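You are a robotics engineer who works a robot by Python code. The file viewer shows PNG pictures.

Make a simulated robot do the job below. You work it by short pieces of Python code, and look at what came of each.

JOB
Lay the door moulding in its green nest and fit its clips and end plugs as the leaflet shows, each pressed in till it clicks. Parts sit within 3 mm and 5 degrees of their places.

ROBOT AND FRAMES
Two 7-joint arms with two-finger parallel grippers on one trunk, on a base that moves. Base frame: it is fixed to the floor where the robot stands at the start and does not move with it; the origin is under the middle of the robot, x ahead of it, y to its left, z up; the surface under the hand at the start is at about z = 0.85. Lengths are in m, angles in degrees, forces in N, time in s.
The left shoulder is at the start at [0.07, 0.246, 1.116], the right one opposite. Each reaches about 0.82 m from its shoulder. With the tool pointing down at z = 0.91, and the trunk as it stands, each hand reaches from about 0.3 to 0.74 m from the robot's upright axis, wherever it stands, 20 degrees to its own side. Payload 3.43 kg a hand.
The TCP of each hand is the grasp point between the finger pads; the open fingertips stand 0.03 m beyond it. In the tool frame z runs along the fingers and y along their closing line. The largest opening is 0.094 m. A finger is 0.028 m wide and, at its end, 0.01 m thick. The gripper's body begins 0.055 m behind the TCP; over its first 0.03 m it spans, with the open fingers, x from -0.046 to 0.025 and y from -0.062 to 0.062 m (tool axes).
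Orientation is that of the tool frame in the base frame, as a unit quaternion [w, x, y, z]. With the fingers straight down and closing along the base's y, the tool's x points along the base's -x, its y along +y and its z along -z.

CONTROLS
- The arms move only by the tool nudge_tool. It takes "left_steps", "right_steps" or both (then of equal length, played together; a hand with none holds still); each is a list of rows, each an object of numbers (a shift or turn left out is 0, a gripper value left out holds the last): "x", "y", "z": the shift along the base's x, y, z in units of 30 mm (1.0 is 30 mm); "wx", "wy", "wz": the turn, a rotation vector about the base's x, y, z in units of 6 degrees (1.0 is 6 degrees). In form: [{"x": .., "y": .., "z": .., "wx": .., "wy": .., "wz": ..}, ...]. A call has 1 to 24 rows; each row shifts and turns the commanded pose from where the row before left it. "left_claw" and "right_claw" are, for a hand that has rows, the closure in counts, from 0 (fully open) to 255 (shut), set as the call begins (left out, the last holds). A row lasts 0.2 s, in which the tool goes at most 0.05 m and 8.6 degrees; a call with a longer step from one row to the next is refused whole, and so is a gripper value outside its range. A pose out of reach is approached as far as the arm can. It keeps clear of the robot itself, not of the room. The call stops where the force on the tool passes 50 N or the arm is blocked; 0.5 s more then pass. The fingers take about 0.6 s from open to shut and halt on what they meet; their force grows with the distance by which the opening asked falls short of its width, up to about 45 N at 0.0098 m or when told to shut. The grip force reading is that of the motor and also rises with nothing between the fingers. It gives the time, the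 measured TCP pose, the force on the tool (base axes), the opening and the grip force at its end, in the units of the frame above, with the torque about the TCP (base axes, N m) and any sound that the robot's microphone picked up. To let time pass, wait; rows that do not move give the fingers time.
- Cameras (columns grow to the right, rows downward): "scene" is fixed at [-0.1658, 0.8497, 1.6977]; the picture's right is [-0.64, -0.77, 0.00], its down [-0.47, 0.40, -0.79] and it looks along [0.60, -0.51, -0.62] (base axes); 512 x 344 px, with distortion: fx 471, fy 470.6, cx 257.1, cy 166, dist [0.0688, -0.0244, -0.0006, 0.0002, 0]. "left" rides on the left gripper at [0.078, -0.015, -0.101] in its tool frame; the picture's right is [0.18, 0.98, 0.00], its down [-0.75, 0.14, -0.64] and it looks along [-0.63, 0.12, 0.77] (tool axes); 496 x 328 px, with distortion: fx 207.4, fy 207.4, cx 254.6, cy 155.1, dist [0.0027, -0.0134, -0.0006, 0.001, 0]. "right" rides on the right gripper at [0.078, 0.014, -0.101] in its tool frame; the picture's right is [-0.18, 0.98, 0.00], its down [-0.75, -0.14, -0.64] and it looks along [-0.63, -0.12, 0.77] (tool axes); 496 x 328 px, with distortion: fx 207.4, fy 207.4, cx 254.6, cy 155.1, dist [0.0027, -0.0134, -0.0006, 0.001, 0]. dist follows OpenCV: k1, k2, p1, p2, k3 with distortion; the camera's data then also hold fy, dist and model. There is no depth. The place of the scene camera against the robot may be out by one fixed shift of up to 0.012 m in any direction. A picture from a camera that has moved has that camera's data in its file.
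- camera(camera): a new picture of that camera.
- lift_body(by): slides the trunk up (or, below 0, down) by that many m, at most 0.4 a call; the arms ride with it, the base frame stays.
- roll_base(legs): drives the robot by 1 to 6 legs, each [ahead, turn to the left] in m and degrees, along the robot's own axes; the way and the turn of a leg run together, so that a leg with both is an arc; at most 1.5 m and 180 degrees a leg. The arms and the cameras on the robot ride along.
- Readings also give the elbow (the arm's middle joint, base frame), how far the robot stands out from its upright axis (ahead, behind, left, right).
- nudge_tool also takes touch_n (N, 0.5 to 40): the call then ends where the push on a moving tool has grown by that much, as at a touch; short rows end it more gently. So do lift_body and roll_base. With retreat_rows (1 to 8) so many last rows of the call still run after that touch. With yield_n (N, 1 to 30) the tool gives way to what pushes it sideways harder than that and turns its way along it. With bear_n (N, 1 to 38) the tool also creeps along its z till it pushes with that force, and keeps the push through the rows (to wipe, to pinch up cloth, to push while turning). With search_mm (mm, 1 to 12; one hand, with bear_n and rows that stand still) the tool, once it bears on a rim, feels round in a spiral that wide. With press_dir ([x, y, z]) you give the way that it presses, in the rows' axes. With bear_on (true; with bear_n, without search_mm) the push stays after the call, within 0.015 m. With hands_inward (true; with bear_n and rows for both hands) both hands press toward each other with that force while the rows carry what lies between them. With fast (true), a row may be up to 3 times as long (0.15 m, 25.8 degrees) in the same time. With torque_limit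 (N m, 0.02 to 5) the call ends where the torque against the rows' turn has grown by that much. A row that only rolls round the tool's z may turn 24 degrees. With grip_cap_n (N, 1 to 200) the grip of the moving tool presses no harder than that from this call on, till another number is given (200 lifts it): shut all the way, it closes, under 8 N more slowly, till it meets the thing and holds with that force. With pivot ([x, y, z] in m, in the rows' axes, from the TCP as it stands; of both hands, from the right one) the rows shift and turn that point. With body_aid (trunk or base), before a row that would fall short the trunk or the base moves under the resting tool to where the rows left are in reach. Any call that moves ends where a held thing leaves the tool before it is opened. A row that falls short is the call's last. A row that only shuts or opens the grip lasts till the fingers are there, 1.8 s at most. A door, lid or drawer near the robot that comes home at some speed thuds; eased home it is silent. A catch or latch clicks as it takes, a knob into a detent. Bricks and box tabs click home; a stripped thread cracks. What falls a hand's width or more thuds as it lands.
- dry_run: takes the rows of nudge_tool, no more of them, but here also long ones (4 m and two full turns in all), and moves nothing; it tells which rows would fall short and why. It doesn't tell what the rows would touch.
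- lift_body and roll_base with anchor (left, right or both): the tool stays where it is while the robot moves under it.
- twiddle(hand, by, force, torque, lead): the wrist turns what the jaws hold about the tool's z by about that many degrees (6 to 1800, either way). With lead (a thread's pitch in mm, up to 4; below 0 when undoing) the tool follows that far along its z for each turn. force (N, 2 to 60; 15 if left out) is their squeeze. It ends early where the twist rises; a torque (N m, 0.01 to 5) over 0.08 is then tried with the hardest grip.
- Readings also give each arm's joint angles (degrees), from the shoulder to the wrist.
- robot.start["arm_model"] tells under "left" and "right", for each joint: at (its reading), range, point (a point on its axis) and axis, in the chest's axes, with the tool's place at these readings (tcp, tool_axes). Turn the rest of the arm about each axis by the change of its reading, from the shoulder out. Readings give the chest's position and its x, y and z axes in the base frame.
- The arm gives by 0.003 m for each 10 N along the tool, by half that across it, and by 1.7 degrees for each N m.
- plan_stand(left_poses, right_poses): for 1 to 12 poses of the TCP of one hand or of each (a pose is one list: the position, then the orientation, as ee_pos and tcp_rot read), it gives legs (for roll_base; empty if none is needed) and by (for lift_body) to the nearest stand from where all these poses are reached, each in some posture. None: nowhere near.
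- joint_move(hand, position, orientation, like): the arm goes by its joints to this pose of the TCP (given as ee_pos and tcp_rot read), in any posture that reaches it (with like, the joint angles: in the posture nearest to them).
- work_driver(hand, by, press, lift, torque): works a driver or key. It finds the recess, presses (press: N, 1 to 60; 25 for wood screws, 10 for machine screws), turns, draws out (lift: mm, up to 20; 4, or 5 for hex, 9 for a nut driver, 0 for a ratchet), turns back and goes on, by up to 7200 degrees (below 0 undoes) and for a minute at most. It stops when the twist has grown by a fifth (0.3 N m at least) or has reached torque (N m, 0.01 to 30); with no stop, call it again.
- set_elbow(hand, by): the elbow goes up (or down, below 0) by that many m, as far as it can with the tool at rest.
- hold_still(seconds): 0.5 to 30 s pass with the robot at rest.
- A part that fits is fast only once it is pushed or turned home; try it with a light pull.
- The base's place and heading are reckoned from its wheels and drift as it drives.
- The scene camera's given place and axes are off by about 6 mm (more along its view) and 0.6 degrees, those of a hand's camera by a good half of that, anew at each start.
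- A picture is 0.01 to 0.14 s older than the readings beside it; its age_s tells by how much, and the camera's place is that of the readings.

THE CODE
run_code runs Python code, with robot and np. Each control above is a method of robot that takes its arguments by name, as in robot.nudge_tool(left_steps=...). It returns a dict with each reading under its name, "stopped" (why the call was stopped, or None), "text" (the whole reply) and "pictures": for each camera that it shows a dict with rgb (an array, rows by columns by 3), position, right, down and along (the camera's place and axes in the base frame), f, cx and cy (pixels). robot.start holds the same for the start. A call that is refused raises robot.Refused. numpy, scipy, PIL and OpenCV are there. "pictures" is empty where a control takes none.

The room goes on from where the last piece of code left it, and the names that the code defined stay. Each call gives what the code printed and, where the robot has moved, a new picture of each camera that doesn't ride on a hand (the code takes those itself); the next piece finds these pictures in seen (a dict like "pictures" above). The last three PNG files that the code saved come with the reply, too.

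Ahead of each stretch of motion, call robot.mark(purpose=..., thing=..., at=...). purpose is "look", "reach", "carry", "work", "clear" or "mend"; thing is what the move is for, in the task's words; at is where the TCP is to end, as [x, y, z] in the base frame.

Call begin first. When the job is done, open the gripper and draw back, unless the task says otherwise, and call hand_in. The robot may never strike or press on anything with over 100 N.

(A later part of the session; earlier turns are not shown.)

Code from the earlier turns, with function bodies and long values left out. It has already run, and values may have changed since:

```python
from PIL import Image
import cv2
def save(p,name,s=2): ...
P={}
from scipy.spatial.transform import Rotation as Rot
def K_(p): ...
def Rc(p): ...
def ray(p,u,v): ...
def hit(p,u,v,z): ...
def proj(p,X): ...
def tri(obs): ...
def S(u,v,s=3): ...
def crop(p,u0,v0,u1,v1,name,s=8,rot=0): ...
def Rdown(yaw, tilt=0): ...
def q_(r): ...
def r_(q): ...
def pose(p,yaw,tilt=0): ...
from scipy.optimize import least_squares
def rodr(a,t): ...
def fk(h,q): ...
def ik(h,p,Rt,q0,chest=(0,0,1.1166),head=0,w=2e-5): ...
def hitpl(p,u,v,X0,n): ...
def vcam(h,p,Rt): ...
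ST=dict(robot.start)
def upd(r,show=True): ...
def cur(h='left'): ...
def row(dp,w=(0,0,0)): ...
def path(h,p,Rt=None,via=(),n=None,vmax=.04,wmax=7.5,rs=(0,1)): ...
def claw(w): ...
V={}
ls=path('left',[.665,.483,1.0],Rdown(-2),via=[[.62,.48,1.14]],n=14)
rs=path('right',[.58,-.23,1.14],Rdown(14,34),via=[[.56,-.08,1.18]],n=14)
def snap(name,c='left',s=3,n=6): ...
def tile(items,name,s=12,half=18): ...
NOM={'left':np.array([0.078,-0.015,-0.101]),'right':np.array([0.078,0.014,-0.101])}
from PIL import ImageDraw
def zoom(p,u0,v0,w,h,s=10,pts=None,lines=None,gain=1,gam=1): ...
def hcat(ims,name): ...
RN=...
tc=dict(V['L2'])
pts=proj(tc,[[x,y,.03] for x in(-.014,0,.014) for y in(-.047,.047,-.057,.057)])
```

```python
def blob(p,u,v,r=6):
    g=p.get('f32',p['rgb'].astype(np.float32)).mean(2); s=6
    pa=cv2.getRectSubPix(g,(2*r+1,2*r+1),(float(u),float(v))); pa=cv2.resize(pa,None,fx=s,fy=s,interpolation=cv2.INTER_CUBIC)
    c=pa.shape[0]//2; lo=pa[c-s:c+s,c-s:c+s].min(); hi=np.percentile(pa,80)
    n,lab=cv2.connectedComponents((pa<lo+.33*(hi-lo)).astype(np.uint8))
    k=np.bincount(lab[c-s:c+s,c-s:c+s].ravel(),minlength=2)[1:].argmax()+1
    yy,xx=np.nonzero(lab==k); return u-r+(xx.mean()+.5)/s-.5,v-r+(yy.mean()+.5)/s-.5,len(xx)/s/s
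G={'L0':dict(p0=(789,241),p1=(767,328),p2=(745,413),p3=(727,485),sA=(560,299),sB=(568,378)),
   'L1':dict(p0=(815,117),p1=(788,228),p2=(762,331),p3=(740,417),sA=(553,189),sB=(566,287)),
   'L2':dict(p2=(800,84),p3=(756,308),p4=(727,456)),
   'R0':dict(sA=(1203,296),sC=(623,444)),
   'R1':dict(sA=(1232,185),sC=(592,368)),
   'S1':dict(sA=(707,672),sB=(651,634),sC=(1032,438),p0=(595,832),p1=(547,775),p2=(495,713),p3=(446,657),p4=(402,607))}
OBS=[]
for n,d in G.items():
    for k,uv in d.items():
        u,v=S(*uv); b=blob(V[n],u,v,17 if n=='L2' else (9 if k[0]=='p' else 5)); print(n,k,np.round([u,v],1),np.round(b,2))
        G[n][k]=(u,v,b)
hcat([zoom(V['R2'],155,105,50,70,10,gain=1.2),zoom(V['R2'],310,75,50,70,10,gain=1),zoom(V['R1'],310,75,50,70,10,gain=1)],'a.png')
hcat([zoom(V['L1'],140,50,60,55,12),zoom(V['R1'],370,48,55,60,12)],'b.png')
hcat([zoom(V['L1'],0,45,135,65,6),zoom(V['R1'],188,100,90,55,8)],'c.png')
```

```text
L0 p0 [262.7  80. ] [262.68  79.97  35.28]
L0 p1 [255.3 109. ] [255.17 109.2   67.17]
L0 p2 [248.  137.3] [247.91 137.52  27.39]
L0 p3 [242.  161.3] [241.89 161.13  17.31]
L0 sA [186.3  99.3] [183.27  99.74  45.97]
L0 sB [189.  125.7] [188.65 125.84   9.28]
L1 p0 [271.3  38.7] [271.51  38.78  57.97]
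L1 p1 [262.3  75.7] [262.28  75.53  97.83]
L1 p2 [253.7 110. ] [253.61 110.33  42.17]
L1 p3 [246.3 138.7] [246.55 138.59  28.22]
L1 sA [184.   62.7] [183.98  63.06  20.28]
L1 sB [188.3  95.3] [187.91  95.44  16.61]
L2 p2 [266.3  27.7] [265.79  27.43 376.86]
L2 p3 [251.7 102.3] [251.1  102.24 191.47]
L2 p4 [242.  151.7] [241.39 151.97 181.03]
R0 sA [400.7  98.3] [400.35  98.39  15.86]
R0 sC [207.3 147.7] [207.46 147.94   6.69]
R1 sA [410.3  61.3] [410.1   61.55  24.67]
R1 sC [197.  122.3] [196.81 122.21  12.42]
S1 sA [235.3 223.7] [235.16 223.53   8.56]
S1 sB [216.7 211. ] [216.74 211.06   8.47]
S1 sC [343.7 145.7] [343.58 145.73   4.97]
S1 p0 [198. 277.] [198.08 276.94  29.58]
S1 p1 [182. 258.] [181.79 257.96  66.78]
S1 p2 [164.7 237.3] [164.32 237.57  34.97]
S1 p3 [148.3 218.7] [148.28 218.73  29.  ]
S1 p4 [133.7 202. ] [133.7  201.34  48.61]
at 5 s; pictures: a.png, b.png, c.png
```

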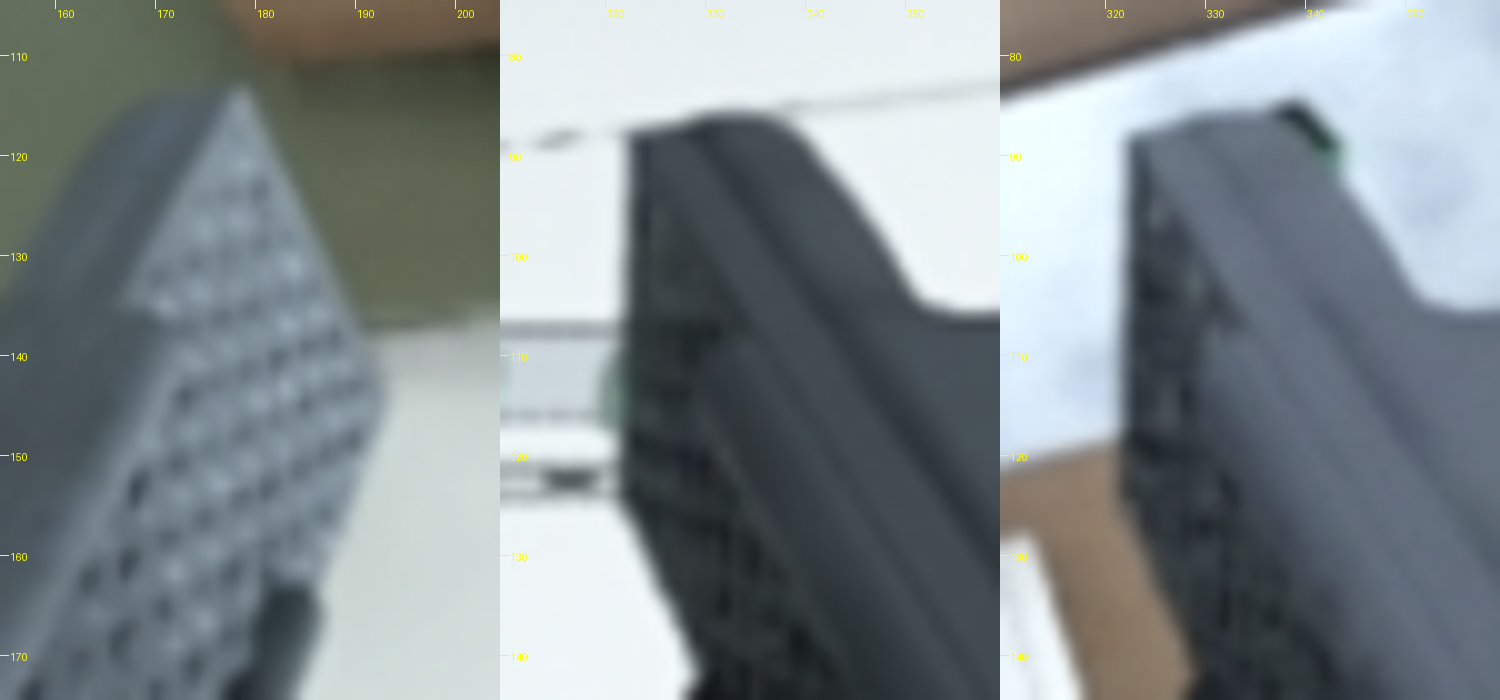

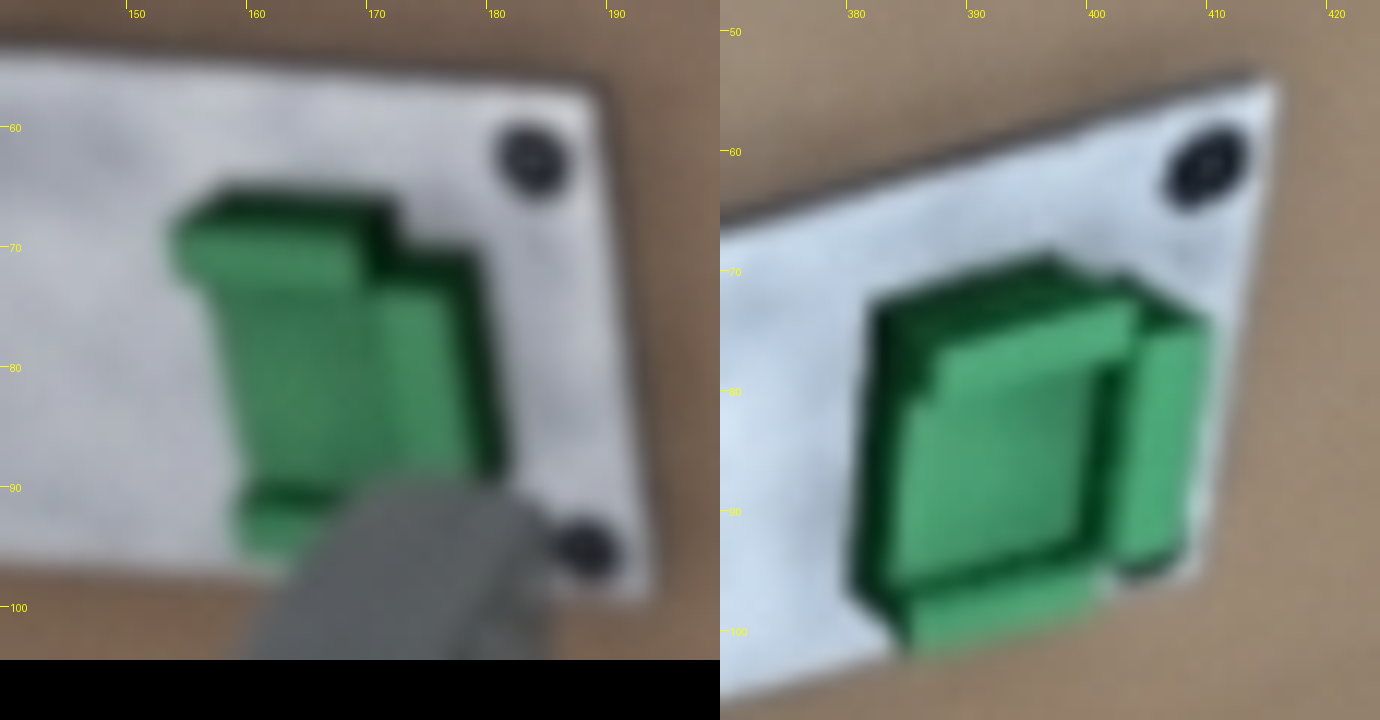

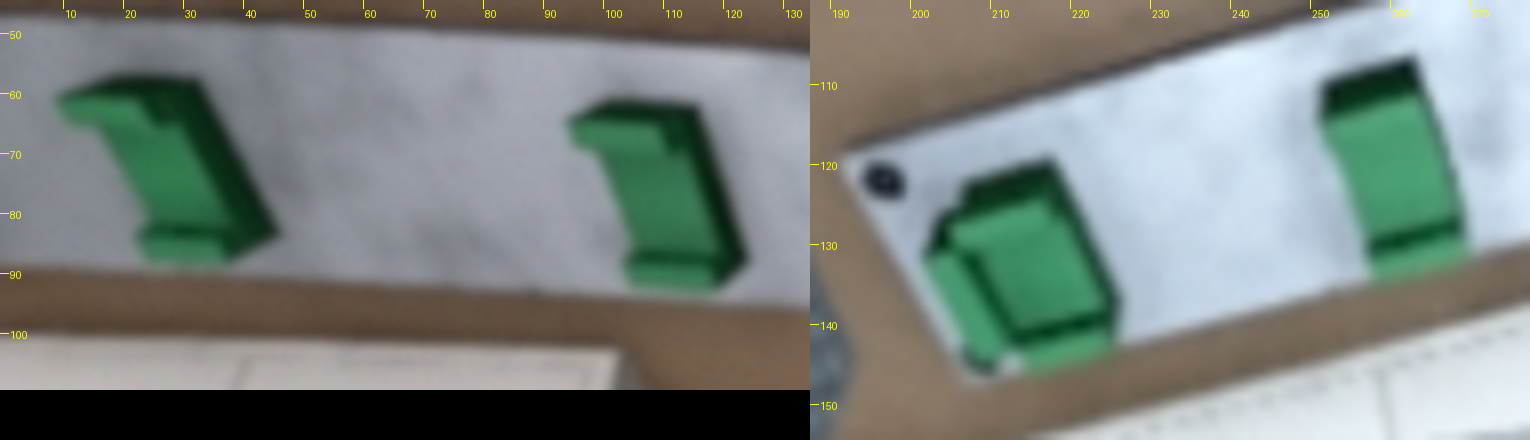

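```python
OBS=[]
for n,d in G.items():
    for k,(u,v,b) in d.items():
        if (n,k)==('L0','sA'): continue
        OBS.append((n,k,b[0],b[1],0.6 if k in('p4',) else 0.3))
def ob(n,k,u,v,s=3,sig=.6,o=(0,0)): a,b=S(u,v,s); OBS.append((n,k,a+o[0],b+o[1],sig))
ob('L1','lf0',619,349,6,o=(0,45));ob('R1','lf0',938,386);ob('R0','lf0',942,460);ob('L0','lf0',333,395);ob('S1','lf0',558,945,8,o=(190,55))
ob('L2','lfb',143,488,sig=1);ob('S1','lfb',190,745,8,1,o=(190,55))
ob('L1','lft',186,731);ob('R2','lft',1333,484);ob('S1','lft',230,158,8,o=(190,55))
ob('R2','lf1',606,46);ob('S1','lf1',1213,488,8,o=(190,55))
ob('L0','lfx',108,551);ob('L1','lfx',57,475);ob('R2','lfx',1113,244);ob('S1','lfx',677,436,8,o=(190,55))
ob('R0','tc',211,358);ob('R1','tc',135,270)
ob('L1','g1',358,230,12,o=(140,50));ob('R1','g1',1140-720,293,12,o=(370,48))
ob('L1','g2',166,228,12,o=(140,50));ob('R1','g2',940-720,350,12,o=(370,48))
ob('L1','g3',55,97,6,o=(0,45));ob('R1','g3',1320-810,127,8,o=(188,100))
FING={'left':[((1,-1),185.3,91.0,.0939),((-1,-1),186.2,125.8,.0939),((1,1),322.6,114.6,.0939),((-1,1),309.0,145.3,.0939)],
      'right':[((1,-1),178.6,112.6,.0939),((-1,-1),193.6,143.3,.0939),((1,1),322.1,87.6,.0939),((-1,1),321.4,124.6,.0939)]}
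def rv(x): return Rot.from_rotvec(np.radians(x)).as_matrix()
def fproj(p,X):
    Xc=(np.atleast_2d(X)-p['position'])@Rc(p); x=Xc[:,0]/Xc[:,2];y=Xc[:,1]/Xc[:,2];k1,k2,p1,p2,_=p['dist'];r2=x*x+y*y;f=1+k1*r2+k2*r2*r2
    return np.c_[p['f']*(x*f+2*p1*x*y+p2*(r2+2*x*x))+p['cx'],p['fy']*(y*f+p1*(r2+2*y*y)+2*p2*x*y)+p['cy']]
def setcam(p,pos,M):
    c=dict(p);c['position']=pos;c['right'],c['down'],c['along']=M.T;return c
def toolpose(p):
    if 'tp' not in p:
        h=p['cam'];Rm=Rot.from_matrix([Rc(p)@RN[h].T,p['rot'].as_matrix()]).mean().as_matrix()
        p['tp']=((p['position']-Rm@NOM[h]+p['tcp'])/2,Rm)
    return p['tp']
STAND={'L0':'b0','R0':'b0'}
def tcam(h,Q): return setcam(P[h],NOM[h]+Q[h][:3]*1e-3,rv(Q[h][3:])@RN[h])
def tpose(n,Q):
    t,Rm=toolpose(V[n]); d=Q.get('v'+n,np.zeros(6)); t=t+d[:3]*1e-3; Rm=rv(d[3:])@Rm
    if STAND.get(n) in Q:
        b=Q[STAND[n]];o=np.r_[V[n]['base'][:2],0];Rb=rv([0,0,b[2]]);t=Rb@(t-o)+o+np.r_[b[:2],0]*1e-3;Rm=Rb@Rm
    return t,Rm
def cam(n,Q=None):
    Q=CAL if Q is None else Q; p=V[n];h=p['cam']
    if h=='scene': return setcam(p,p['position']+Q[h][:3]*1e-3,rv(Q[h][3:])@Rc(p))
    t,Rm=tpose(n,Q);c=tcam(h,Q);return setcam(p,t+Rm@c['position'],Rm@Rc(c))
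def BA(extra=None,show=True):
    pr={'left':[2.5]*3+[.3]*3,'right':[2.5]*3+[.3]*3,'scene':[9]*3+[.6]*3,'fw':[.7],'fy':[.5]}
    views=sorted({o[0] for o in OBS})
    for n in views:
        if V[n]['cam']!='scene': pr['v'+n]=[.6]*3+[.08]*3
        if n in STAND: pr[STAND[n]]=[3,3,.3]
    x0={k:np.zeros(len(v)) for k,v in pr.items()}
    for k in sorted({o[1] for o in OBS}): x0[k]=tri([(V[o[0]],o[2],o[3]) for o in OBS if o[1]==k])[0]*1e3
    keys=list(x0);ix=np.cumsum([0]+[len(x0[k]) for k in keys]);un=lambda x:{k:x[ix[i]:ix[i+1]] for i,k in enumerate(keys)}
    def f(x):
        Q=un(x);cs={n:cam(n,Q) for n in views};r=[(fproj(cs[n],Q[k]*1e-3)[0]-[u,v])/s for n,k,u,v,s in OBS]
        for h in FING:
            c=tcam(h,Q)
            for (sx,sy),u,v,w in FING[h]: r.append((fproj(c,[sx*(.014+Q['fw'][0]*1e-3),sy*(w/2+Q['fy'][0]*1e-3),.03])[0]-[u,v])/.4)
        r+=[Q[k]/pr[k] for k in pr]
        if extra: r.append(extra(Q))
        return np.concatenate(r)
    s=least_squares(f,np.concatenate([x0[k] for k in keys]),loss='soft_l1',f_scale=2,max_nfev=25)
    Q=un(s.x);sd=un(np.sqrt(np.diag(np.linalg.inv(s.jac.T@s.jac))))
    if show:
        print('cost',s.cost,len(s.fun)-len(s.x))
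        for k in keys: print(k,np.round(Q[k],2),np.round(sd[k],2))
        for i,o in enumerate(OBS):
            e=s.fun[2*i:2*i+2]
            if abs(e).max()>2: print(o[:2],e*o[4])
        print(s.fun[2*len(OBS):2*len(OBS)+2*sum(len(a) for a in FING.values())]*.4)
    return Q
ex=lambda Q:np.array([(Q[k][2]-Q['p2'][2])/.4 for k in('p0','p1','p3','p4')]+[(Q[k][2]-Q['sA'][2])/.3 for k in('sB','sC')]+[(Q['lf0'][2]-Q['lf1'][2])/.5,(Q['g1'][2]-Q['g2'][2])/.3,(Q['g1'][2]-Q['g3'][2])/.3])
CAL=BA(ex)
```

```text
cost 147.02686087771949 74
left [-5.39  2.11  3.07 -0.12  0.53 -0.14] [0.91 0.49 1.39 0.15 0.28 0.13]
right [-10.69   4.17   7.3    1.09   0.87   0.27] [0.92 0.9  1.36 0.31 0.3  0.17]
scene [-14.26   4.54  -0.02  -0.42  -0.82   0.25] [7.32 4.21 6.42 0.19 0.33 0.18]
fw [-0.87] [0.17]
fy [-0.6] [0.47]
vL0 [-0.49  0.47 -0.16  0.02  0.07  0.05] [0.64 0.63 0.58 0.08 0.08 0.08]
b0 [-1.35 -3.59  0.31] [1.2  1.67 0.13]
vL1 [-0.03 -0.32 -0.24 -0.06  0.01  0.  ] [0.56 0.56 0.57 0.08 0.08 0.07]
vL2 [ 5.33  0.49 -0.23  0.05 -0.05 -0.04] [2.19 0.6  0.61 0.08 0.09 0.08]
vR0 [ 0.44 -0.56 -0.12 -0.05 -0.04 -0.11] [0.62 0.66 0.58 0.08 0.08 0.09]
vR1 [-0.06  0.07 -0.07 -0.03 -0.    0.01] [0.56 0.57 0.57 0.07 0.08 0.07]
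vR2 [-1.26  0.32 -0.72 -0.03  0.1   0.07] [1.   0.63 0.72 0.08 0.1  0.09]
g1 [549.49 307.4  875.3 ] [2.21 1.78 3.25]
g2 [554.05 277.63 875.27] [2.25 1.65 3.25]
g3 [587.17  -2.83 875.35] [2.57 2.9  3.25]
lf0 [670.95 136.88 837.83] [2.85 2.02 3.48]
lf1 [ 737.41 -279.91  837.99] [3.56 2.33 3.49]
lfb [828.39 208.96 873.52] [18.93 20.67 17.82]
lft [ 822.9   164.07 1103.85] [2.5  1.84 2.33]
lfx [760.02   8.71 963.96] [2.14 1.75 2.24]
p0 [472.99 497.81 816.15] [2.1  1.13 4.54]
p1 [548.42 495.12 816.04] [2.5  1.1  4.54]
p2 [633.96 491.76 816.07] [3.18 0.99 4.54]
p3 [727.   488.17 815.81] [4.   1.04 4.57]
p4 [820.48 483.94 815.89] [5.4  1.4  4.56]
sA [545.66 333.07 833.32] [2.25 1.73 3.95]
sB [618.28 334.87 833.39] [2.74 1.3  3.96]
sC [ 606.   -152.86  833.03] [3.13 3.97 3.97]
tc [ 453.96 -466.46  842.27] [ 4.4 16.7 13.9]
('L0', 'p2') [ 0.1602 -0.8867]
('L1', 'p2') [ 0.0517 -1.0162]
('L1', 'sA') [ 3.0695 -0.2559]
('L2', 'p2') [-0.0409  1.3595]
('R1', 'sA') [-1.458  -0.1611]
('S1', 'sB') [ 1.     -1.2898]
('S1', 'p2') [0.5823 0.6009]
('S1', 'lf0') [ 1.8954 -2.0039]
('L2', 'lfb') [-0.3863 -3.3994]
('S1', 'lfb') [-3.1263 -1.05  ]
('S1', 'lf1') [-1.2667 -0.3281]
('R1', 'g1') [1.3568 0.1096]
('R1', 'g2') [1.2195 0.4151]
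[-0.189  -0.1166 -0.2391  0.0721  0.0473  0.2945  0.2723 -0.2855  0.344  -0.2908 -0.0373  0.4408 -0.2039 -0.0034  0.0255  0.1115]
at 5 s; pictures: none, as the robot has not moved
```

```python
import itertools
for k in sorted({o[1] for o in OBS}):
    os_=[o for o in OBS if o[1]==k]
    for a,b in itertools.combinations(os_,2):
        X,e=tri([(V[o[0]],o[2],o[3]) for o in(a,b)]); print(k,a[0],b[0],X,e[0],e[1])
```

```text
g1 L1 R1 [0.5436 0.3107 0.8892] [ 0.  -0.3] [-0.   0.3]
g2 L1 R1 [0.5481 0.2809 0.8891] [ 0.1 -0.6] [-0.   0.6]
g3 L1 R1 [0.5827 0.0007 0.8855] [0.  0.4] [-0.  -0.3]
lf0 L1 R1 [0.664  0.1412 0.854 ] [-0.   0.3] [-0.  -0.3]
lf0 L1 R0 [0.6616 0.1439 0.8583] [-0.1  0.4] [ 0.  -0.3]
lf0 L1 L0 [0.6623 0.1412 0.8563] [-0.8  0.1] [ 0.7 -0.1]
lf0 L1 S1 [0.7174 0.092  0.7673] [4.  0.8] [ 2.4 -1.5]
lf0 R1 R0 [0.66   0.1414 0.8612] [ 0.7 -0. ] [-0.6  0. ]
lf0 R1 L0 [0.6619 0.1404 0.8578] [-0.  -0.1] [-0.   0.1]
lf0 R1 S1 [0.676  0.1448 0.8225] [-1.1 -3.1] [-2.  -2.2]
lf0 R0 L0 [0.659  0.143  0.8619] [-0.  -0.2] [-0.1  0.2]
lf0 R0 S1 [0.6728 0.1476 0.8298] [-0.8 -3.8] [-2.  -3.2]
lf0 L0 S1 [ 0.8655 -0.0295  0.6077] [1.2 0.7] [ 1.3 -0.1]
lf1 R2 S1 [ 0.7345 -0.2788  0.8256] [-1.5 -6.5] [-1.7 -2.2]
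lfb L2 S1 [0.8181 0.2053 0.8699] [ 3.3 -8. ] [-1.3 -3.8]
lft L1 R2 [0.8109 0.1659 1.1151] [-0.4  0.6] [ 0.  -0.6]
lft L1 S1 [0.6987 0.2453 1.1626] [3.7 0.6] [ 1.7 -0.3]
lft R2 S1 [0.8113 0.173  1.1059] [ 1.3 -5.3] [-0.5 -4. ]
lfx L0 L1 [0.7549 0.0074 0.9734] [ 0.5 -0.2] [-0.5  0.2]
lfx L0 R2 [0.7512 0.0095 0.9747] [ 0.2 -0.7] [-0.1  1. ]
lfx L0 S1 [0.5495 0.2036 1.1184] [-1.9 -2.8] [-1.5 -0.8]
lfx L1 R2 [0.7521 0.0104 0.9735] [ 0.3 -0.6] [-0.2  0.7]
lfx L1 S1 [0.7158 0.0502 0.9928] [ 3.7 -5.3] [-0.7 -3.9]
lfx R2 S1 [0.7534 0.0176 0.9598] [ 1.1 -5.4] [-1.1 -2.9]
p0 L0 L1 [0.466  0.4922 0.8538] [0.5 0.1] [-0.6 -0.1]
p0 L0 S1 [0.4827 0.4949 0.7974] [-0.6 -1.5] [-1.4 -0.6]
p0 L1 S1 [0.4736 0.4975 0.8062] [-0.3 -0.5] [-0.5 -0.1]
p1 L0 L1 [0.5366 0.4893 0.8535] [0.4 0.1] [-0.5 -0.1]
p1 L0 S1 [0.5616 0.4915 0.7947] [-0.6 -1.9] [-1.8 -1.1]
p1 L1 S1 [0.5522 0.494  0.8017] [-0.5 -0.8] [-0.9 -0.2]
p2 L0 L1 [0.6191 0.4858 0.8543] [0.4 0.1] [-0.5 -0.1]
p2 L0 L2 [0.6196 0.4855 0.8535] [0.3 0. ] [-0.8 -0.1]
p2 L0 S1 [0.6531 0.4876 0.7938] [-0.4 -2.4] [-2.  -1.9]
p2 L1 L2 [0.6196 0.4866 0.8536] [-0.2 -0. ] [0.3 0. ]
p2 L1 S1 [0.6453 0.4899 0.7972] [-0.6 -1.4] [-1.4 -0.7]
p2 L2 S1 [0.627  0.4916 0.8108] [1.7 1.8] [ 1.1 -0. ]
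p3 L0 L1 [0.6997 0.482  0.8583] [0.4 0.1] [-0.4 -0.1]
p3 L0 L2 [0.7018 0.4819 0.8559] [0.3 0. ] [-0.7 -0. ]
p3 L0 S1 [0.7422 0.484  0.7968] [-0.  -2.9] [-2.  -2.7]
p3 L1 L2 [0.7019 0.4831 0.8554] [-0.1  0. ] [0.2 0. ]
p3 L1 S1 [0.738  0.4857 0.7955] [-0.6 -1.9] [-1.7 -1.3]
p3 L2 S1 [0.7292 0.4856 0.7974] [-0.2 -0.2] [-0.2 -0. ]
p4 L2 S1 [0.8308 0.4799 0.7907] [-0.9 -2.5] [-1.5 -1.1]
sA L1 R0 [0.5353 0.3324 0.8648] [ 0.3 -0.8] [-0.2  0.8]
sA L1 R1 [0.5357 0.332  0.8648] [ 0.1 -0.7] [-0.1  0.7]
sA L1 S1 [0.5608 0.3161 0.799 ] [0.8 0.7] [ 0.7 -0.1]
sA R0 R1 [0.5367 0.3358 0.8591] [-0.1 -0. ] [ 0.1 -0. ]
sA R0 S1 [0.5367 0.3422 0.843 ] [-0.9 -3.5] [-2.  -2.5]
sA R1 S1 [0.5364 0.3427 0.8415] [-1.2 -3.3] [-2.1 -1.9]
sB L0 L1 [0.6059 0.3367 0.8619] [0.3 0. ] [-0.3 -0. ]
sB L0 S1 [0.6646 0.3109 0.7691] [-0.7 -1.5] [-1.4 -0.8]
sB L1 S1 [0.6447 0.3186 0.7851] [0.2 0.2] [0.2 0. ]
sC R0 R1 [ 0.5901 -0.1357  0.8617] [-0.1  0. ] [ 0.1 -0. ]
sC R0 S1 [ 0.6095 -0.1529  0.8203] [-1.  -2.7] [-1.8 -1.9]
sC R1 S1 [ 0.6114 -0.1585  0.8121] [-1.2 -1.5] [-1.4 -0.7]
tc R0 R1 [ 0.453  -0.4625  0.8386] [-0.5  0.2] [ 0.6 -0.2]
at 5 s; pictures: none, as the robot has not moved
```

```python
OBS_ALL=list(OBS)
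OBS=[o for o in OBS_ALL if o[0]!='S1']
from collections import Counter
cnt=Counter(o[1] for o in OBS); OBS=[o for o in OBS if cnt[o[1]]>1]
ex=lambda Q:np.array([(Q[k][2]-Q['p2'][2])/.6 for k in('p0','p1','p3')]+[(Q[k][2]-Q['sA'][2])/.3 for k in('sB','sC')]+[(Q['g1'][2]-Q['g2'][2])/.3,(Q['g1'][2]-Q['g3'][2])/.3])
_ls=least_squares
def least_squares(f,x,**k):
    if 'loss' in k:
        x=_ls(f,x,method='lm',max_nfev=15*len(x),diff_step=None).x
    return _ls(f,x,**k)
CAL=BA(ex)
```

```text
cost 14.917112491678083 49
left [-1.65  1.97 -0.52  0.   -0.03 -0.14] [0.8  0.5  1.27 0.15 0.18 0.13]
right [-6.56  2.13  4.16  0.19  0.02 -0.04] [0.82 0.74 1.25 0.24 0.19 0.16]
scene [-0.  0. -0.  0.  0. -0.] [9.  9.  9.  0.6 0.6 0.6]
fw [-0.36] [0.17]
fy [0.81] [0.45]
vL0 [-0.18  0.19 -0.11  0.03  0.03  0.01] [0.58 0.57 0.57 0.08 0.08 0.07]
b0 [ 0.85  0.41 -0.01] [1.09 1.45 0.12]
vL1 [ 0.13 -0.25  0.13 -0.04 -0.03  0.01] [0.55 0.54 0.55 0.07 0.07 0.07]
vL2 [ 0.01  0.07  0.06  0.   -0.   -0.  ] [0.58 0.55 0.59 0.08 0.08 0.08]
vR0 [ 0.21 -0.17  0.11 -0.03 -0.02 -0.04] [0.58 0.58 0.55 0.07 0.08 0.08]
vR1 [-0.26  0.14 -0.15  0.04  0.03  0.  ] [0.57 0.57 0.54 0.07 0.08 0.07]
vR2 [ 0.08  0.02 -0.04 -0.02 -0.    0.  ] [0.59 0.6  0.58 0.08 0.08 0.08]
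g1 [548.34 310.08 886.37] [1.73 1.24 2.84]
g2 [552.88 280.28 886.37] [1.74 1.25 2.85]
g3 [586.07   1.63 886.39] [2.12 2.29 2.85]
lf0 [667.32 141.79 854.97] [2.56 1.76 3.45]
lft [ 816.53  166.21 1114.69] [2.24 1.62 1.84]
lfx [756.82  10.64 974.28] [1.89 1.48 1.83]
p0 [467.83 493.98 854.69] [1.11 0.9  3.34]
p1 [538.19 491.21 854.68] [1.22 0.91 3.35]
p2 [621.3  487.93 854.68] [1.19 0.76 3.3 ]
p3 [704.7  484.76 854.74] [1.87 0.84 3.38]
sA [540.53 331.7  860.84] [1.64 0.99 3.13]
sB [609.19 338.36 860.85] [2.15 1.01 3.14]
sC [ 595.4  -134.46  860.84] [2.39 3.12 3.14]
tc [ 458.88 -458.43  839.91] [ 4.32 16.18 13.87]
[ 0.0096 -0.1233  0.0336  0.0432 -0.0541  0.3587  0.0362 -0.2492  0.2266 -0.1304 -0.0123  0.6887 -0.0088 -0.133  -0.1492 -0.1709]
at 5 s; pictures: none, as the robot has not moved
```

```python
def est(n):
    return toolpose(V[n])
CUR={}
def setcur(n):
    t,Rm=toolpose(V[n]); h=V[n]['cam']; ST[h+'_ee_pos']=list(t); ST[h+'_tcp_rot']=q_(Rot.from_matrix(Rm))
def brief(r):
    upd(r,False); keep=[l for l in r['text'].split('\n') if not l.startswith(('right','chest axes','stands','trunk','left joints allow','robot x'))]; print('\n'.join(keep)); return r
def go(p,Rt=None,w=None,via=(),n=None,vmax=.04,wmax=7.5,rs=(0,1),check=True,**k):
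    st=path('left',p,Rt,via,n,vmax,wmax,rs)
    if check:
        t=robot.dry_run(left_steps=st)['text']
        if 'every row is in reach' not in t: print(t); raise Exception('reach')
    if w is not None: k['left_claw']=claw(w)
    return brief(robot.nudge_tool(left_steps=st,**k))
setcur('L2')
robot.mark(purpose='reach',thing='door moulding',at=[0.663,0.486,0.883])
go([.663,.4863,.912],Rdown(-2.2),w=.062,vmax=.025)
snap('L3');print(est('L3'))
```

```text
t: 7.0
left_ee_pos: [0.663, 0.487, 0.9143]
left_tcp_rot: [0.0, 0.017, 1.0, 0.001]
left_wrist_force: [-0.7, -0.5, 0.0]
left_moment: [0.0, 0.02, 0.01]
left_width: 0.0619
left_finger_force: 0.1
left_joint angles: [117.7, 6.9, -36.6, 61.8, 53.6, -75.5, -20.8]
left_elbow: [0.4143, 0.2978, 1.229]
chest position: [0.0806, -0.0001, 1.1154]
(array([0.6633, 0.4875, 0.9139]), array([[-0.9994,  0.0334, -0.0001],
       [ 0.0334,  0.9994,  0.0018],
       [ 0.0002,  0.0018, -1.    ]]))
at 7 s; pictures: scene, L3.png
```

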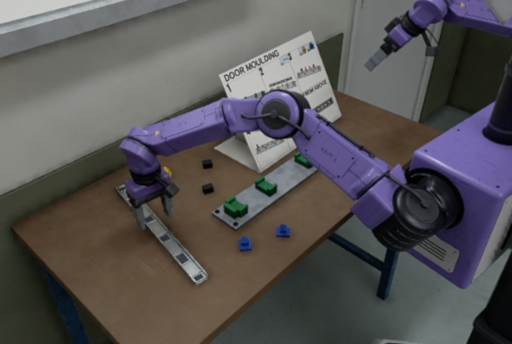

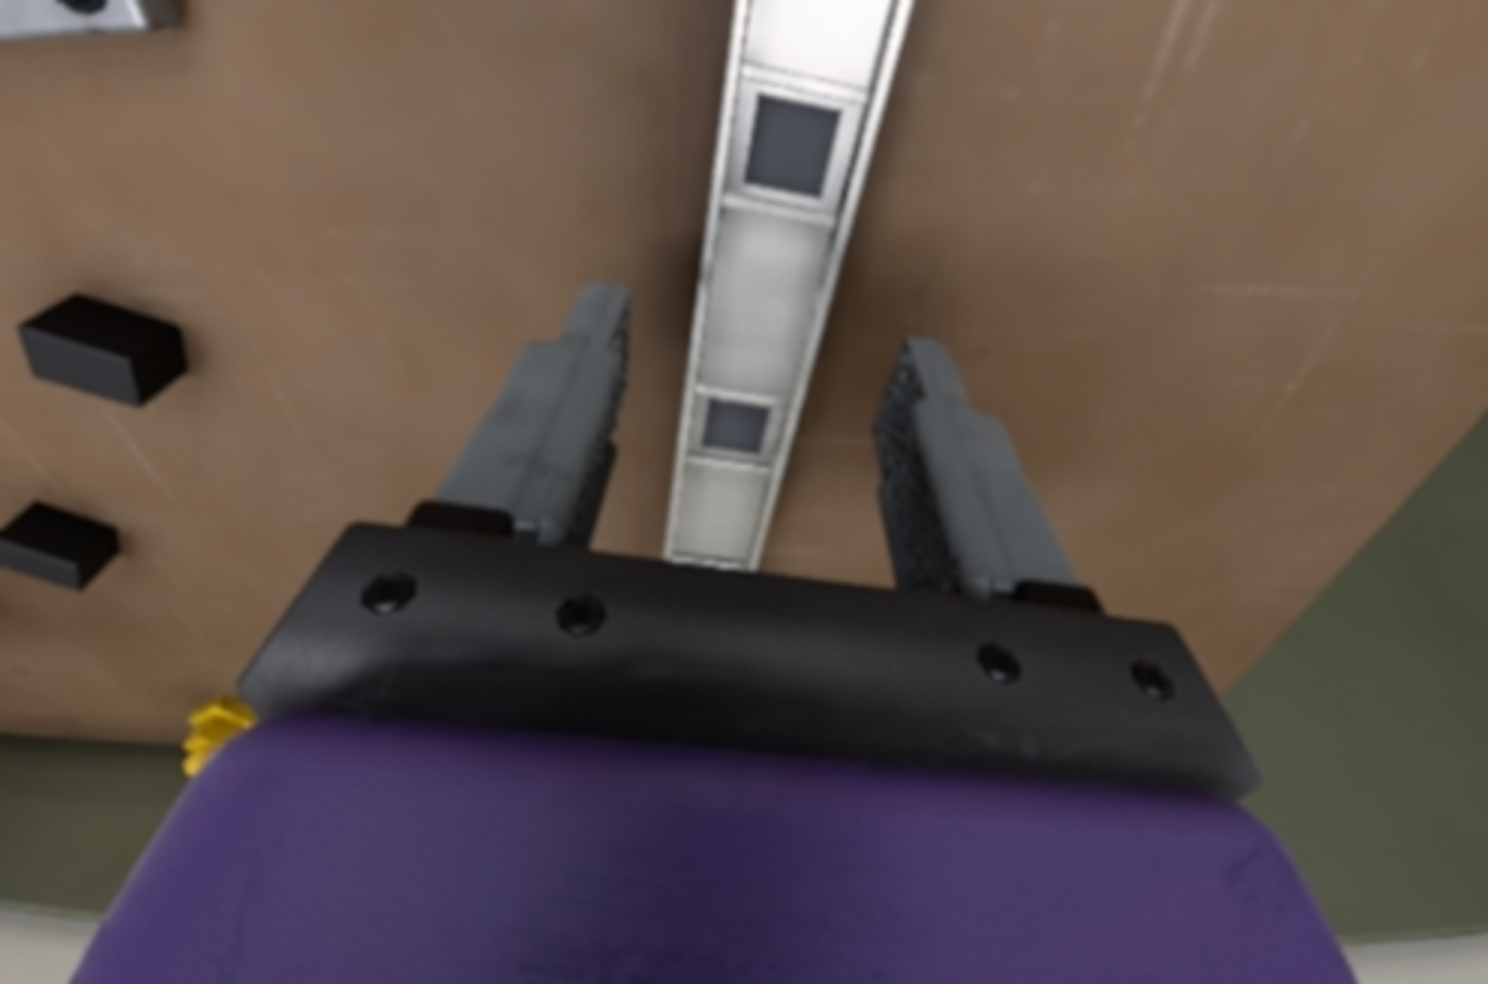

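```python
hcat([zoom(V['L2'],70,60,55,40,12,gam=.6),zoom(V['L3'],0,92,70,50,12,gam=.6)],'a.png')
hcat([zoom(V['L3'],228,12,76,75,12,gam=1.3),zoom(V['L3'],220,120,52,45,12,gam=1.3)],'b.png')
hcat([zoom(V['L3'],185,88,35,65,12,gam=.7),zoom(V['L3'],285,105,35,65,12,gam=.7),zoom(V['L1'],255,22,35,35,12),zoom(V['L1'],225,155,25,35,12)],'c.png')
```

```text
at 7 s; pictures: a.png, b.png, c.png
```

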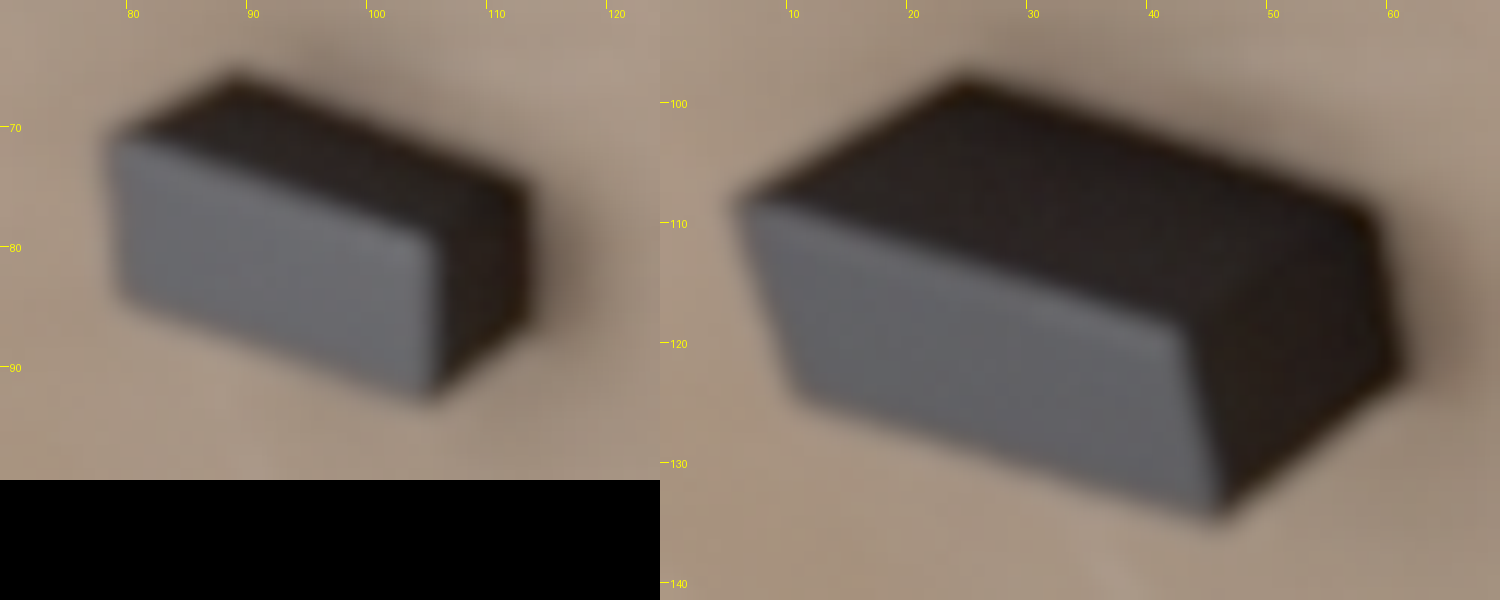

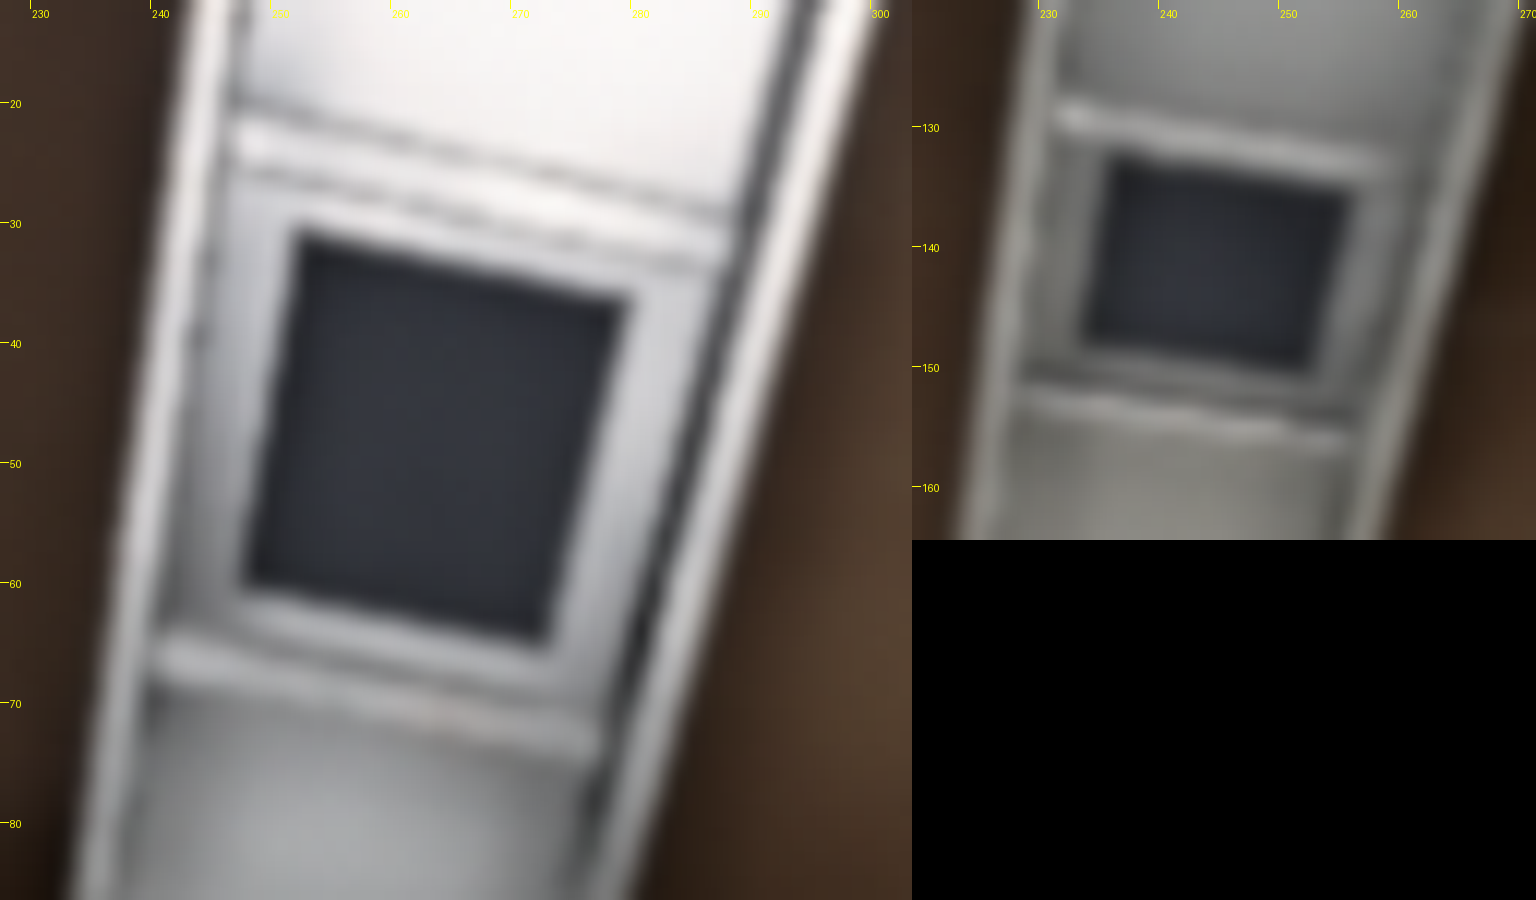

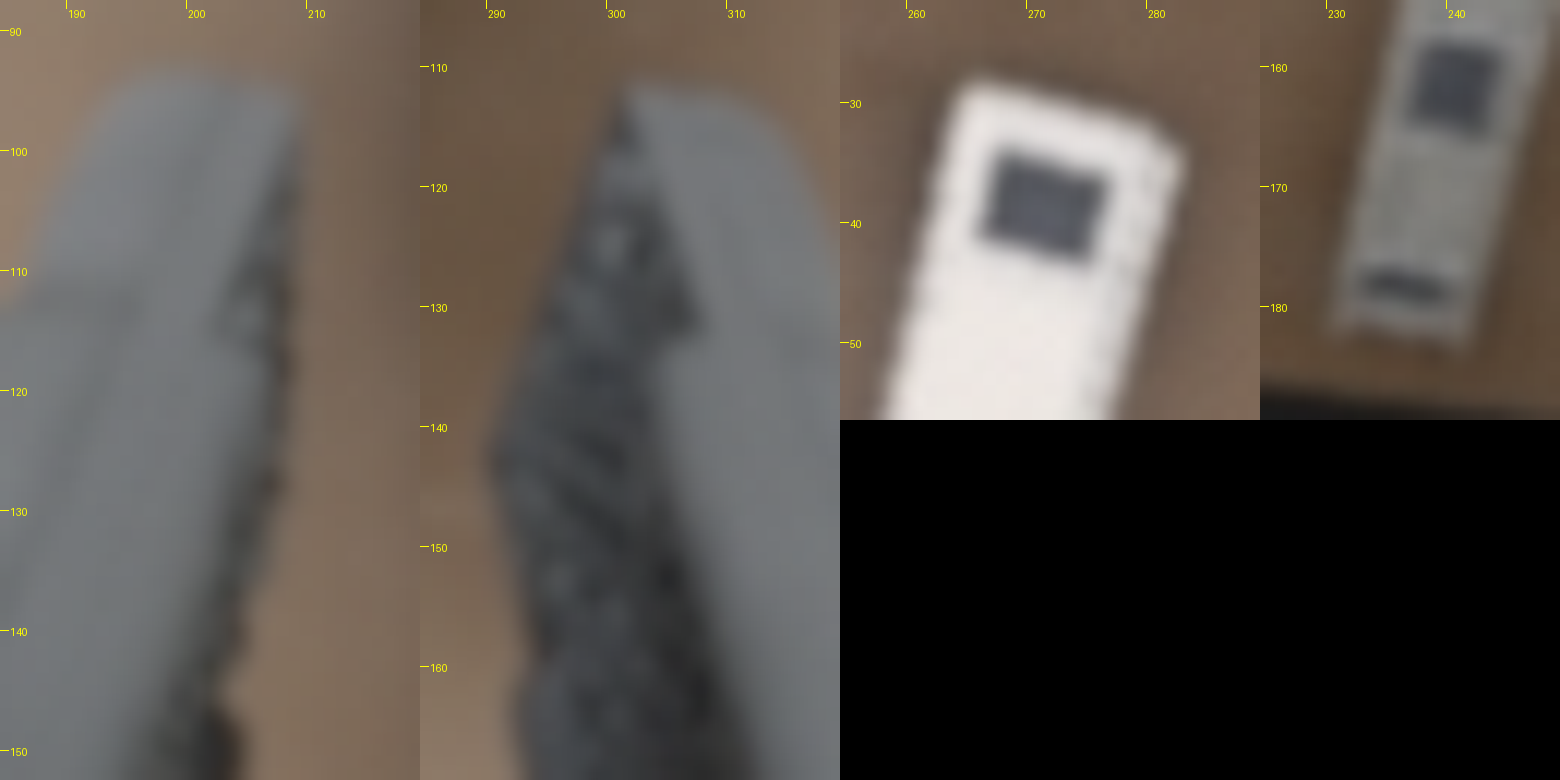

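```python
FING['left']+=[((1,-1),209.6,95.0,.0619),((-1,-1),208.4,129.0,.0619),((1,1),301.4,111.0,.0619),((-1,1),289.8,142.3,.0619)]
for k,a,b in [('ka',(103,134),(730,197)),('kb',(435,235),(1185,323)),('kc',(433,408),(1222,530)),('kd',(120,303),(797,405)),('ke',(238,68),(967,68)),('kf',(535,180),(1378,205)),('kg',(535,322),(1412,378))]:
    ob('L2',k,*a,12,.4,(70,60)); ob('L3',k,b[0]-660,b[1],12,.4,(0,92))
for k,a,b in [('qa',(438,152),(295,226)),('qb',(629,191),(637,297)),('qc',(581,406),(550,655)),('qd',(404,368),(240,588))]:
    ob('L2',k,*a,10,.4,(215,0)); ob('L3',k,*b,12,.4,(228,12))
for k,a,b in [('qe',(283,1085),(1080,345)),('qf',(427,1107),(1315,378))]:
    ob('L2',k,*a,10,.4,(215,0)); ob('L3',k,b[0]-912,b[1],12,.4,(220,120))
ex0=ex
ex=lambda Q:np.r_[ex0(Q),((Q['qa']+Q['qb']+Q['qc']+Q['qd'])/4-Q['p2'])/.3,[(Q[k][2]-Q['p2'][2])/.2 for k in('qa','qb','qc','qd','qe','qf')]]
CAL=BA(ex)
```

```text
cost 18.886599346578823 79
left [-1.48  1.75 -0.75 -0.04 -0.06 -0.17] [0.69 0.42 1.09 0.13 0.15 0.12]
right [-6.31  2.22  3.87  0.2  -0.   -0.02] [0.7  0.72 0.98 0.24 0.18 0.16]
scene [-0. -0. -0.  0. -0. -0.] [9.  9.  9.  0.6 0.6 0.6]
fw [-0.3] [0.14]
fy [0.94] [0.34]
vL0 [-0.19  0.19 -0.12  0.03  0.03  0.01] [0.58 0.57 0.57 0.08 0.08 0.07]
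b0 [ 0.76  0.37 -0.01] [1.07 1.43 0.12]
vL1 [ 0.1  -0.22  0.13 -0.04 -0.03  0.01] [0.54 0.53 0.55 0.07 0.07 0.07]
vL2 [ 0.19  0.35  0.07  0.01 -0.01  0.01] [0.45 0.43 0.57 0.08 0.08 0.07]
vL3 [-0.15 -0.3  -0.   -0.01 -0.   -0.01] [0.47 0.48 0.55 0.08 0.08 0.07]
vR0 [ 0.22 -0.18  0.1  -0.03 -0.02 -0.04] [0.58 0.58 0.55 0.07 0.08 0.08]
vR1 [-0.25  0.14 -0.15  0.03  0.03  0.  ] [0.56 0.57 0.54 0.07 0.08 0.07]
vR2 [ 0.08  0.02 -0.03 -0.02 -0.    0.  ] [0.59 0.6  0.58 0.08 0.08 0.08]
g1 [548.49 310.22 886.27] [1.58 1.2  2.71]
g2 [553.04 280.41 886.27] [1.59 1.22 2.71]
g3 [586.33   1.62 886.28] [1.97 2.28 2.71]
ka [689.2  292.7  869.92] [1.56 2.3  2.5 ]
kb [694.56 320.69 870.36] [1.63 2.02 2.53]
kc [711.74 316.07 871.25] [1.82 2.09 2.53]
kd [705.47 289.   870.63] [1.74 2.36 2.51]
ke [689.05 293.54 850.92] [1.63 2.44 2.84]
kf [696.29 319.46 850.9 ] [1.74 2.18 2.9 ]
kg [711.61 315.62 850.92] [1.94 2.26 2.94]
lf0 [667.69 141.83 854.77] [2.4  1.76 3.3 ]
lft [ 816.53  166.36 1114.92] [2.17 1.58 1.66]
lfx [756.95  10.83 974.32] [1.76 1.44 1.66]
p0 [467.9  494.22 854.46] [0.94 0.79 2.51]
p1 [538.36 491.48 854.45] [1.06 0.79 2.51]
p2 [621.61 488.26 854.46] [0.92 0.55 2.44]
p3 [705.09 485.11 854.52] [1.5  0.65 2.54]
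qa [611.75 478.78 854.45] [0.87 0.54 2.45]
qb [612.2  498.45 854.46] [0.87 0.61 2.45]
qc [632.01 497.68 854.47] [0.98 0.61 2.45]
qd [631.15 478.31 854.46] [0.97 0.55 2.45]
qe [714.49 475.45 854.45] [1.69 0.63 2.45]
qf [714.89 494.85 854.45] [1.68 0.67 2.45]
sA [540.65 331.85 860.81] [1.47 0.94 3.01]
sB [609.37 338.53 860.81] [1.96 0.95 3.02]
sC [ 595.58 -134.75  860.8 ] [2.3  3.11 3.03]
tc [ 458.85 -459.    839.95] [ 4.25 16.18 13.83]
[ 0.0575 -0.2252  0.0656  0.0235  0.095   0.297   0.1265 -0.2622  0.2293  0.0774 -0.3878  0.2328 -0.1911  0.1303 -0.0349 -0.2818  0.2095 -0.1412
  0.0024  0.7121 -0.008  -0.1576 -0.1461 -0.1443]
at 7 s; pictures: none, as the robot has not moved
```

```python
setcur('L3')
go([.6633,.4867,.8835],Rdown(-2.2),n=4,touch_n=6)
Z=[row([0,0,0])]
brief(robot.nudge_tool(left_steps=Z*2,left_claw=255,grip_cap_n=40))
snap('L4');print(est('L4'))
```

```text
t: 8.6
left_ee_pos: [0.6641, 0.4851, 0.8842]
left_tcp_rot: [0.001, 0.022, 1.0, 0.0]
left_wrist_force: [0.0, 0.8, -0.2]
left_moment: [-0.01, 0.0, 0.03]
left_width: 0.0619
left_finger_force: 0.2
left_joint angles: [114.4, 7.7, -35.3, 60.9, 53.2, -72.2, -22.5]
left_elbow: [0.4182, 0.302, 1.2084]
chest position: [0.0808, 0.0, 1.1154]
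t: 10.0
left_ee_pos: [0.664, 0.4854, 0.8838]
left_tcp_rot: [0.001, 0.022, 1.0, 0.0]
left_wrist_force: [-0.5, 0.1, 0.1]
left_mean force: [-0.22, 0.32, 0.02]
left_moment: [0.02, 0.02, 0.05]
left_width: 0.0337
left_finger_force: 39.9
left_joint angles: [114.3, 7.7, -35.2, 60.8, 53.2, -72.2, -22.5]
left_elbow: [0.4182, 0.302, 1.2084]
chest position: [0.0806, 0.0, 1.1154]
(array([0.6643, 0.4863, 0.883 ]), array([[-0.999 ,  0.044 ,  0.0016],
       [ 0.044 ,  0.999 ,  0.0013],
       [-0.0016,  0.0014, -1.    ]]))
at 10 s; pictures: scene, L4.png
```

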